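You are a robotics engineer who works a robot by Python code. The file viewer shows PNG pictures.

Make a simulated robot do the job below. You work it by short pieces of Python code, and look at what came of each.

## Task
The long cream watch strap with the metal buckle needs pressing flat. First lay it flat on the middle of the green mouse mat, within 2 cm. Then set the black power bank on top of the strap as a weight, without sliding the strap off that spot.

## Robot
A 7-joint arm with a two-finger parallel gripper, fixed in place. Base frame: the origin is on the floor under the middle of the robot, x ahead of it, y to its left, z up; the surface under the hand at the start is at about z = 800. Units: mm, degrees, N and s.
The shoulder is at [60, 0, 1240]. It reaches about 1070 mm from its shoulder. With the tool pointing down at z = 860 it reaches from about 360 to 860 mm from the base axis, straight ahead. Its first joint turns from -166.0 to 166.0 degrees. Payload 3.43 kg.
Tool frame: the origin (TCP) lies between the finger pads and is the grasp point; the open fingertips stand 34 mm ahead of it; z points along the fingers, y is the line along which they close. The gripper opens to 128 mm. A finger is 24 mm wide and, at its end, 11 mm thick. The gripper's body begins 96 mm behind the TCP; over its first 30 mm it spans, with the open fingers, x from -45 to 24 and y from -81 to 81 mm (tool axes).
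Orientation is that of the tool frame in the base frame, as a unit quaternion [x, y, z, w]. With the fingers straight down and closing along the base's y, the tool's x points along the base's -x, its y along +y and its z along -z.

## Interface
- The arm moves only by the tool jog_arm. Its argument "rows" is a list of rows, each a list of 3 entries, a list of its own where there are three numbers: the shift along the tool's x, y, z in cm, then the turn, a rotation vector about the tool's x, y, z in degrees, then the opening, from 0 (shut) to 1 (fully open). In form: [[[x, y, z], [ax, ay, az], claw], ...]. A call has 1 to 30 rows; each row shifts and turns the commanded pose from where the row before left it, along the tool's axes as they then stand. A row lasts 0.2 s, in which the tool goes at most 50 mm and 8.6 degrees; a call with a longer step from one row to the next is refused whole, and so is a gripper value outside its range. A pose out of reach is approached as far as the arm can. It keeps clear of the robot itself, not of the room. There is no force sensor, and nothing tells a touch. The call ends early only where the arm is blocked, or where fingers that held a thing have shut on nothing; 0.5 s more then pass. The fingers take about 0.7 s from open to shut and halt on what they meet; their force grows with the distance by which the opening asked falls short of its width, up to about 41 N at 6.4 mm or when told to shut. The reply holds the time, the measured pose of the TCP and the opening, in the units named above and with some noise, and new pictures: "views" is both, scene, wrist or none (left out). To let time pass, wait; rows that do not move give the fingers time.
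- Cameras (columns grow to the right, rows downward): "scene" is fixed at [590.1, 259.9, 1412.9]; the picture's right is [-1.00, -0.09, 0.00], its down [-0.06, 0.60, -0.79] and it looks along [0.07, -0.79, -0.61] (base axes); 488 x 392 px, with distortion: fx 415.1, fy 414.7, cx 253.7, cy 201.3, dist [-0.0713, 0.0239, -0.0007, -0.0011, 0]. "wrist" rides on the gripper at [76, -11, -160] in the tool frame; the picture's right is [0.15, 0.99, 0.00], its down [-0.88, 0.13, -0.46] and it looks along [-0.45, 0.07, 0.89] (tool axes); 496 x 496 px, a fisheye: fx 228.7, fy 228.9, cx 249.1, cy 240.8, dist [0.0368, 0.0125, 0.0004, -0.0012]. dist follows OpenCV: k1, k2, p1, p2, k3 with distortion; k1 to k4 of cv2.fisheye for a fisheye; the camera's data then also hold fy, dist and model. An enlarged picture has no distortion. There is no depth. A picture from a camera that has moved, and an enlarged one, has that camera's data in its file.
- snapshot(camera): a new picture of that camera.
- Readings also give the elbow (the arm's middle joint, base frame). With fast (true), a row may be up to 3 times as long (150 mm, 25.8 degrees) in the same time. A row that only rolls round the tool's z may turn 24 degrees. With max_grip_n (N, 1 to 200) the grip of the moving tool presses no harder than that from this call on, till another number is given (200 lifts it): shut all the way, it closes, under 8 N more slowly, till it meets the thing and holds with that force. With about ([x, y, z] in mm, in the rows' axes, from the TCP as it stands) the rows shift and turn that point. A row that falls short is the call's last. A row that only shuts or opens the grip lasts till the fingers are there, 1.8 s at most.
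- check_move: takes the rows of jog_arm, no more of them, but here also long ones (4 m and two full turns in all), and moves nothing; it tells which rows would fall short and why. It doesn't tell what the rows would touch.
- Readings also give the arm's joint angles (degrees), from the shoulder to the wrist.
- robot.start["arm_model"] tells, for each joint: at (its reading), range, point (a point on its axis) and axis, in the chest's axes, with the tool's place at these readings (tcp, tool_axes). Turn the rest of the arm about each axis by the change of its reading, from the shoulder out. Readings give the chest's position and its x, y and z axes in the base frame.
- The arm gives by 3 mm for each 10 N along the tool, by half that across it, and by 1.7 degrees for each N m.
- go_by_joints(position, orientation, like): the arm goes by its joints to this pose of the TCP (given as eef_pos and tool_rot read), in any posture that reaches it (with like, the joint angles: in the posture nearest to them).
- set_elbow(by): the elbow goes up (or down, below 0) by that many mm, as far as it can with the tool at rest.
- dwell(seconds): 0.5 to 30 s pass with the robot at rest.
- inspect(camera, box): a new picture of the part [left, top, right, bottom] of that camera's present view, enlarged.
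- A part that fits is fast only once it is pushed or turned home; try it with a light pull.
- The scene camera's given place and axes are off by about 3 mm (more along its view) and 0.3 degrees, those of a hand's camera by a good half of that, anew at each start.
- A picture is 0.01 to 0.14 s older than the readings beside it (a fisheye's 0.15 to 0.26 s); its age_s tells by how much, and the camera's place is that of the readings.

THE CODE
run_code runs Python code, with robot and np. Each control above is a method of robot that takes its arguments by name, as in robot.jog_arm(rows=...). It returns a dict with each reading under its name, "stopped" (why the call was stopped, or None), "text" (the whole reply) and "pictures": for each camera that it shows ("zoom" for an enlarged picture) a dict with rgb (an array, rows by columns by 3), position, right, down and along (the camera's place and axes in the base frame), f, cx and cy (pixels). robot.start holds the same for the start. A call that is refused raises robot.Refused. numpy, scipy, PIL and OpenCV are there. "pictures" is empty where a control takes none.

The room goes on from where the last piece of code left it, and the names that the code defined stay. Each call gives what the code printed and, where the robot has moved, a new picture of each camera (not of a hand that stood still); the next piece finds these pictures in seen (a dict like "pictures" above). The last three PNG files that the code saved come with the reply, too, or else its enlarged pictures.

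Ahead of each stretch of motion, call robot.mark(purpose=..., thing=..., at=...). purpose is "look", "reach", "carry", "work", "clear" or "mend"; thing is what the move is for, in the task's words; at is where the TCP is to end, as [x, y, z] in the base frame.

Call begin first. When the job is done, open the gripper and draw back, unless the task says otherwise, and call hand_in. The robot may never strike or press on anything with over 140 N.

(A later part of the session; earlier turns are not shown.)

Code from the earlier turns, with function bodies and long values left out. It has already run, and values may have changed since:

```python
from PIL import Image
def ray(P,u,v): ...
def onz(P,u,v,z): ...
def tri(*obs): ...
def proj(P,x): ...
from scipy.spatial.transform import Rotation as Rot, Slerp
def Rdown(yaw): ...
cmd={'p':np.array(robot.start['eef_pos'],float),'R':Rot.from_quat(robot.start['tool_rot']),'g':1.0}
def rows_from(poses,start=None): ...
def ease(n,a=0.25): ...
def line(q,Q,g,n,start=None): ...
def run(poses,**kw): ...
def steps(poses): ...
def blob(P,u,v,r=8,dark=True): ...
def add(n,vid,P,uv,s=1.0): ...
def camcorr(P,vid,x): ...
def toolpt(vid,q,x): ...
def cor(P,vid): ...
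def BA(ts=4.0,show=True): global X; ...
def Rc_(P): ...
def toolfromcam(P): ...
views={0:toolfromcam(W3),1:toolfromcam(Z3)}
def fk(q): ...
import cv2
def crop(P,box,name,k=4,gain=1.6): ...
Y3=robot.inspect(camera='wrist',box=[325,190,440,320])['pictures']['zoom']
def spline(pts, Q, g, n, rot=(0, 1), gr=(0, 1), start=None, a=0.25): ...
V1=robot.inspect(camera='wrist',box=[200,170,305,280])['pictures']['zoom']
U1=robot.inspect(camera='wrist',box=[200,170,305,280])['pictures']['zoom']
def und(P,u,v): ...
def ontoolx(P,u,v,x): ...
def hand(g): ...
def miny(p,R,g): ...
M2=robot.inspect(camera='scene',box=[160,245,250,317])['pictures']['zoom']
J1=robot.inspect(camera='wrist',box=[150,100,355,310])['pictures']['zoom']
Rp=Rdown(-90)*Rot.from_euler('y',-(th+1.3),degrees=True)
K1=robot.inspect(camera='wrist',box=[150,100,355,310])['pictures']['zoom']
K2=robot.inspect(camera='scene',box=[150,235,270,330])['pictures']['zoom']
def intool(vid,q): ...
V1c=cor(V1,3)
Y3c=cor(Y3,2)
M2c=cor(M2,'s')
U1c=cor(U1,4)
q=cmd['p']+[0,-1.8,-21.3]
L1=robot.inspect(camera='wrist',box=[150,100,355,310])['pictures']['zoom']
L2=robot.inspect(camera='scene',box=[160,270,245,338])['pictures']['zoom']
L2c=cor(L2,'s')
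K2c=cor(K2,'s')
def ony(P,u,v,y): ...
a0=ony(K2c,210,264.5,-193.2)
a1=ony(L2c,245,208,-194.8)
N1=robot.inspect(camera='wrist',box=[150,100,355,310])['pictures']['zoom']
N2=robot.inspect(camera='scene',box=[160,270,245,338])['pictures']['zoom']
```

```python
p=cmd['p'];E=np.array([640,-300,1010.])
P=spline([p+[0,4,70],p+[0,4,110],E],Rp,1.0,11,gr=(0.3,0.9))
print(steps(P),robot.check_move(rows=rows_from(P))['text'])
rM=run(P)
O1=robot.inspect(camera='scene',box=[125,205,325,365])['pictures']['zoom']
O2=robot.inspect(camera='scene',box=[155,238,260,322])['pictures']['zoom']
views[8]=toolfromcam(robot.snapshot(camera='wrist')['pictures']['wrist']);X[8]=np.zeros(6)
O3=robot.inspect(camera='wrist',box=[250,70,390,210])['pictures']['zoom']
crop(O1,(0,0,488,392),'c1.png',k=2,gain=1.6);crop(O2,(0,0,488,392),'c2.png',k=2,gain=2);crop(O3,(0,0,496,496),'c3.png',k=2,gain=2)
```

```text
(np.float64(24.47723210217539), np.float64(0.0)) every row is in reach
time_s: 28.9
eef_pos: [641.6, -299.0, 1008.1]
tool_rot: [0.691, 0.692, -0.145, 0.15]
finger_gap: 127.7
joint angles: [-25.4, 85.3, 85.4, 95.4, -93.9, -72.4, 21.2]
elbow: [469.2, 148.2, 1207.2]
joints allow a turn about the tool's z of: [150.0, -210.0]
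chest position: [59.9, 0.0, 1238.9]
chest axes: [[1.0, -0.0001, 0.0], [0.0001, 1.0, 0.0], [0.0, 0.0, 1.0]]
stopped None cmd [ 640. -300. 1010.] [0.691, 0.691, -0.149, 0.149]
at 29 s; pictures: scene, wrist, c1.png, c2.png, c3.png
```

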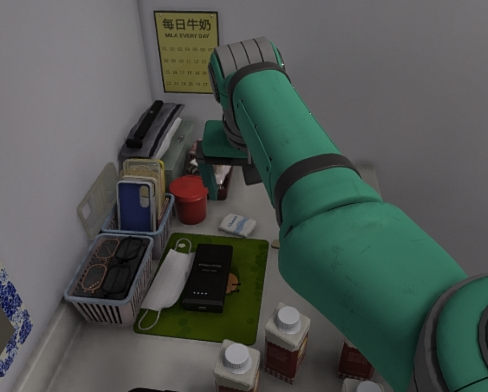

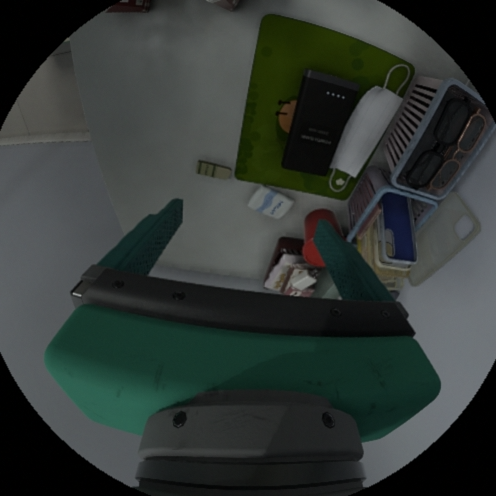

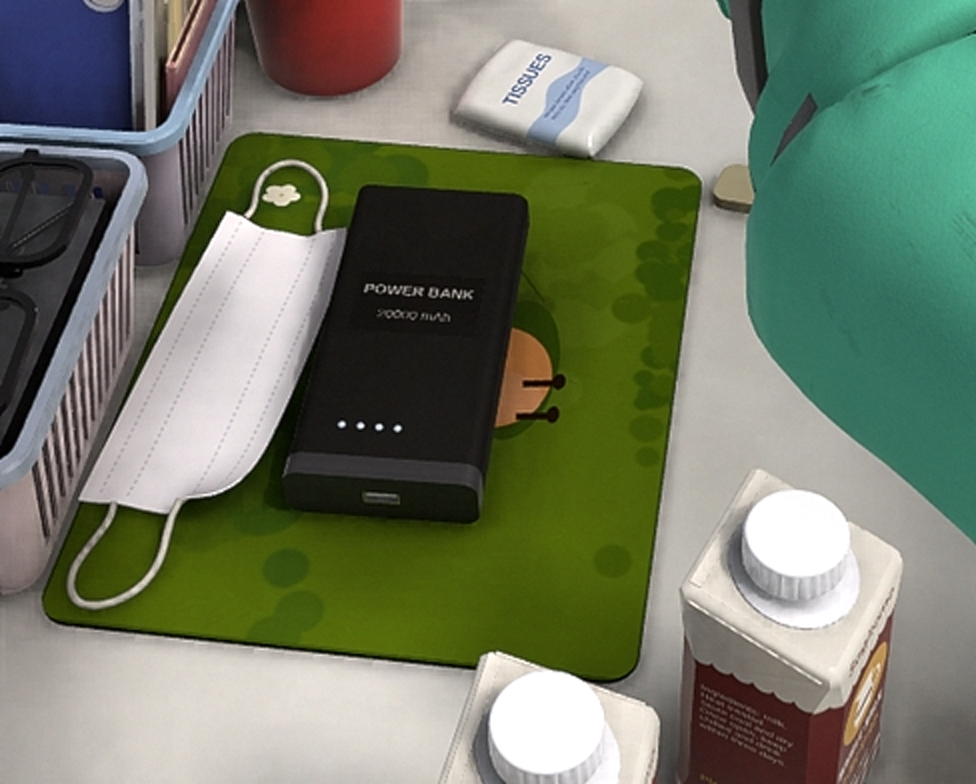

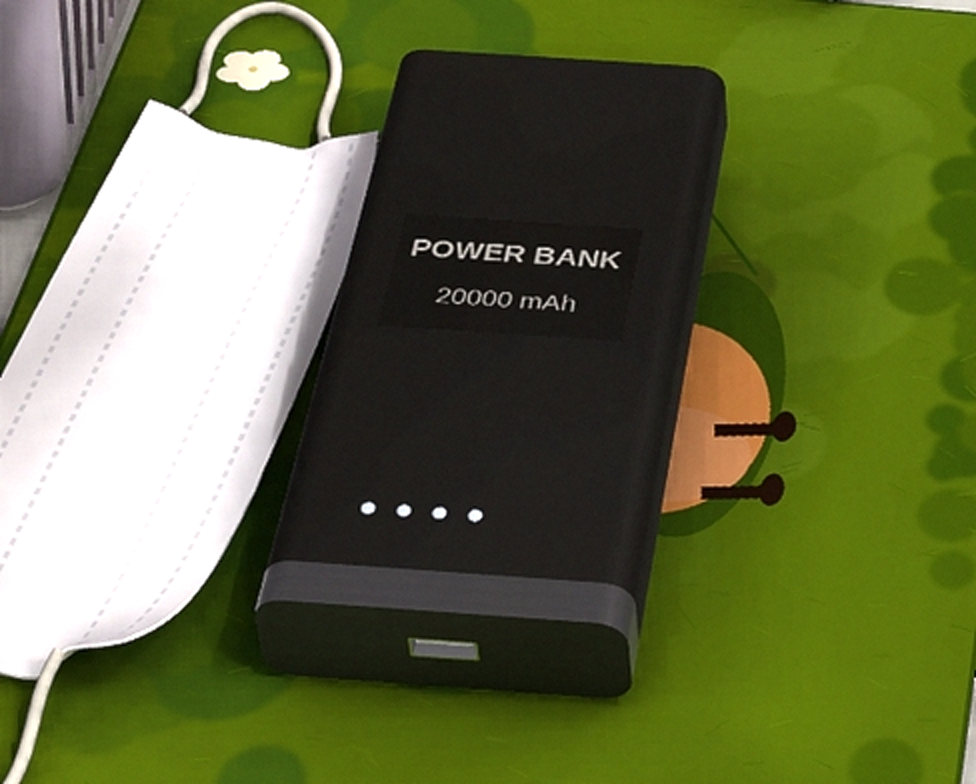

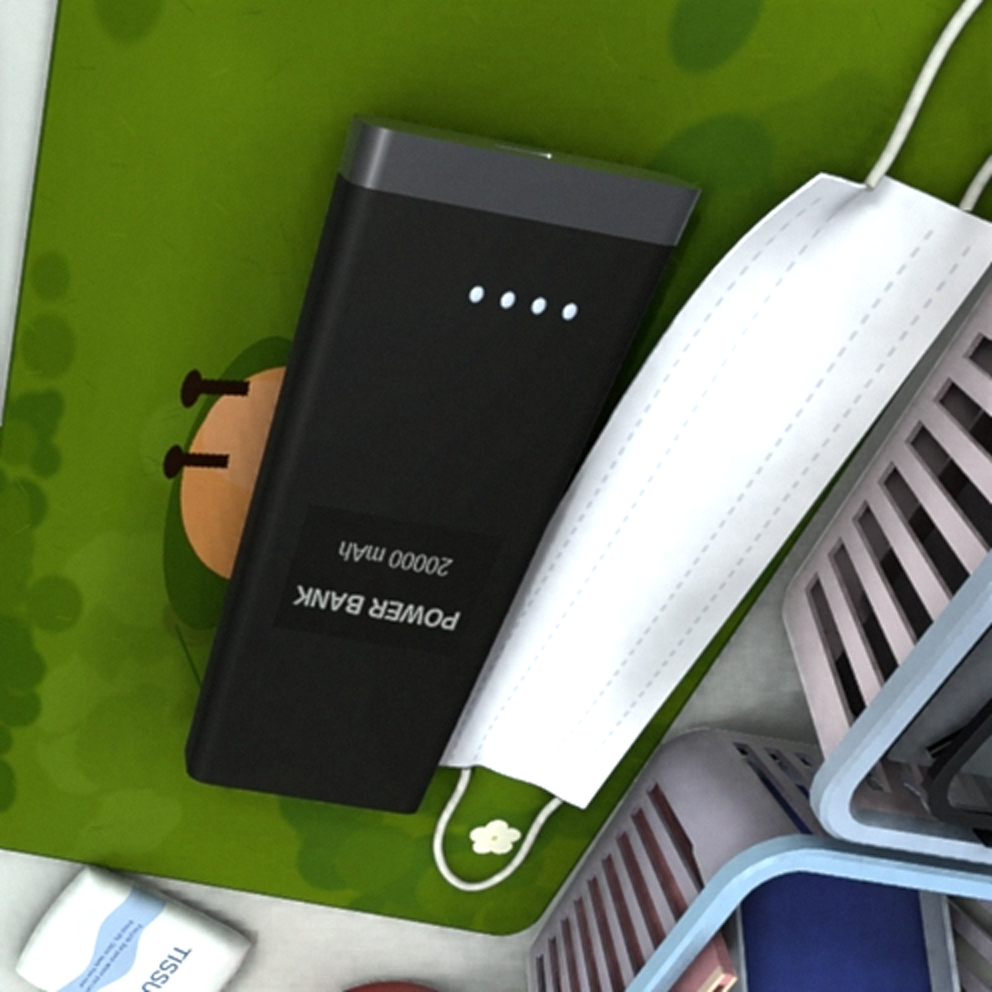

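```python
O2c=cor(O2,'s');O3c=cor(O3,8)
h=lambda u,v:(u/2-.25,v/2-.25)
for n,a_,b_ in[('led0',(475,515),(476,294)),('led3',(368,508),(570,311)),('P',(415,238),(455,629)),('K',(620,269),(297,586)),('port',(444,649),(523,151))]:
    print(n,tri((O2c,*h(*a_)),(O3c,*h(*b_))))
a0=robot.start['pictures']['scene']['rgb'].astype(float);a1=seen['scene']['rgb'].astype(float)
im=np.concatenate([a0[90:,50:330],a1[90:,50:330]],1)*1.6
Image.fromarray(cv2.resize(np.clip(im,0,255).astype(np.uint8),None,fx=2,fy=2)).save('c1.png')
O4=robot.inspect(camera='wrist',box=[90,0,290,200])['pictures']['zoom'];crop(O4,(0,0,496,496),'c2.png',k=2,gain=1.8)
O4c=cor(O4,8);print('expected carton foot',2*proj(O4c,[434.4,-131.6,798]))
```

```text
led0 (array([ 719.26, -220.34,  822.76]), [0.8, 0.8])
led3 (array([ 740.71, -220.18,  822.71]), [0.6, 0.6])
P (array([ 745.49, -290.45,  824.99]), [0.4, 0.4])
K (array([ 700.99, -287.03,  823.49]), [0.8, 0.8])
port (array([ 721.96, -197.96,  809.7 ]), [0.9, 0.9])
expected carton foot [480.99 166.38]
at 29 s; pictures: c1.png, c2.png
```

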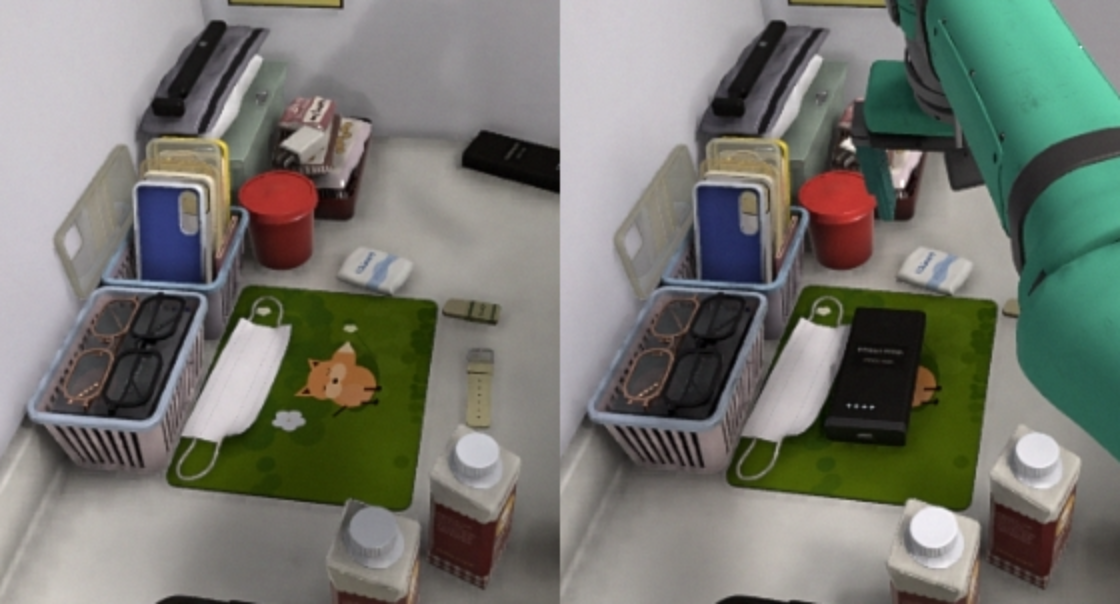

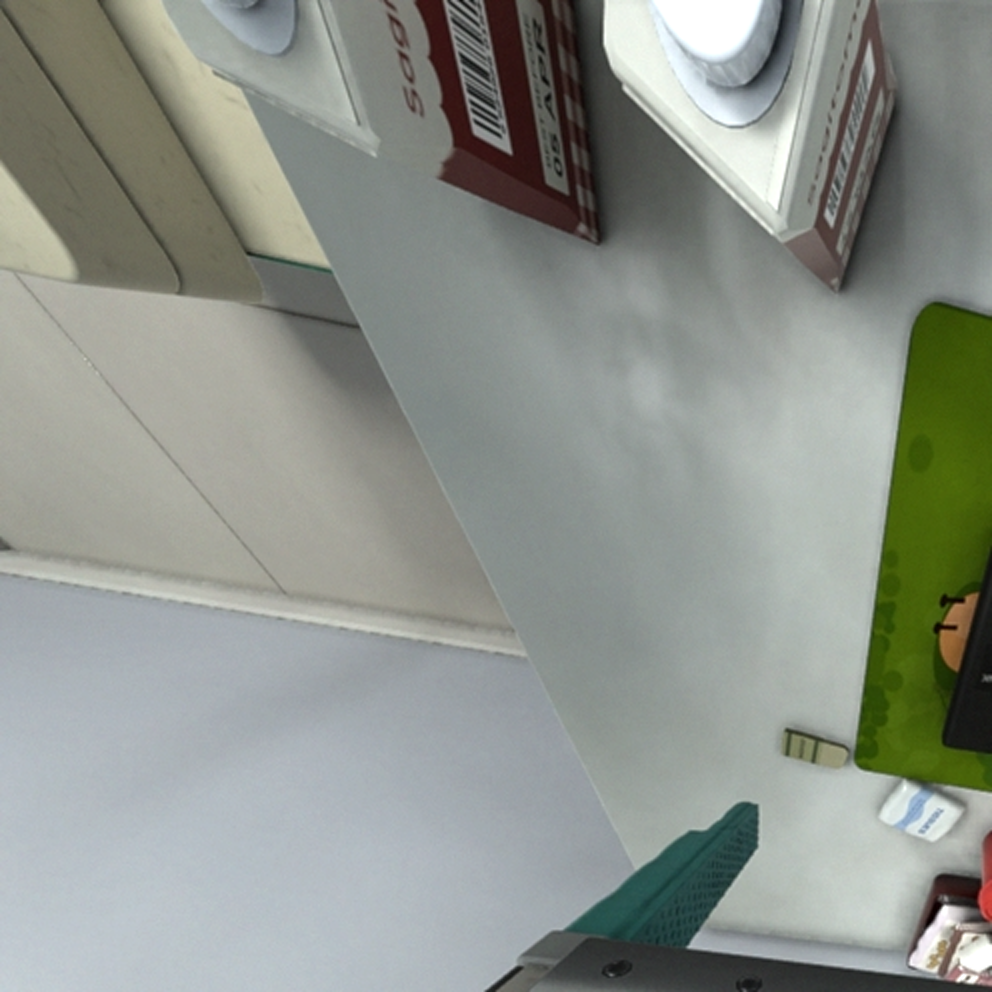

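```python
for n,a_,b_ in[('ft1',(784,426),(173,462)),('ft2',(772,490),(191,388)),('leg1',(715,430),(228,461)),('leg2',(702,493),(248,388)),('flower',(253,69),(495,837)),('mask',(149,100),(585,807))]:
    print(n,tri((O2c,*h(*a_)),(O3c,*h(*b_))))
print(X['ft1'],X['ft2'])
```

```text
ft1 (array([ 664.92, -272.52,  795.12]), [1.2, 1.2])
ft2 (array([ 665.28, -254.92,  795.51]), [1.2, 1.2])
leg1 (array([ 679.3 , -270.06,  795.06]), [1.1, 1.1])
leg2 (array([ 679.61, -252.76,  795.45]), [1.1, 1.1])
flower (array([ 803.04, -371.33,  791.96]), [0.1, 0.1])
mask (array([ 820.8 , -348.94,  802.03]), [0.1, 0.1])
[ 665.24 -267.01  801.18] [ 665.72 -250.16  801.09]
at 29 s; pictures: none, as the robot has not moved
```

Request:
hand_in()

```text
Handed in.
```

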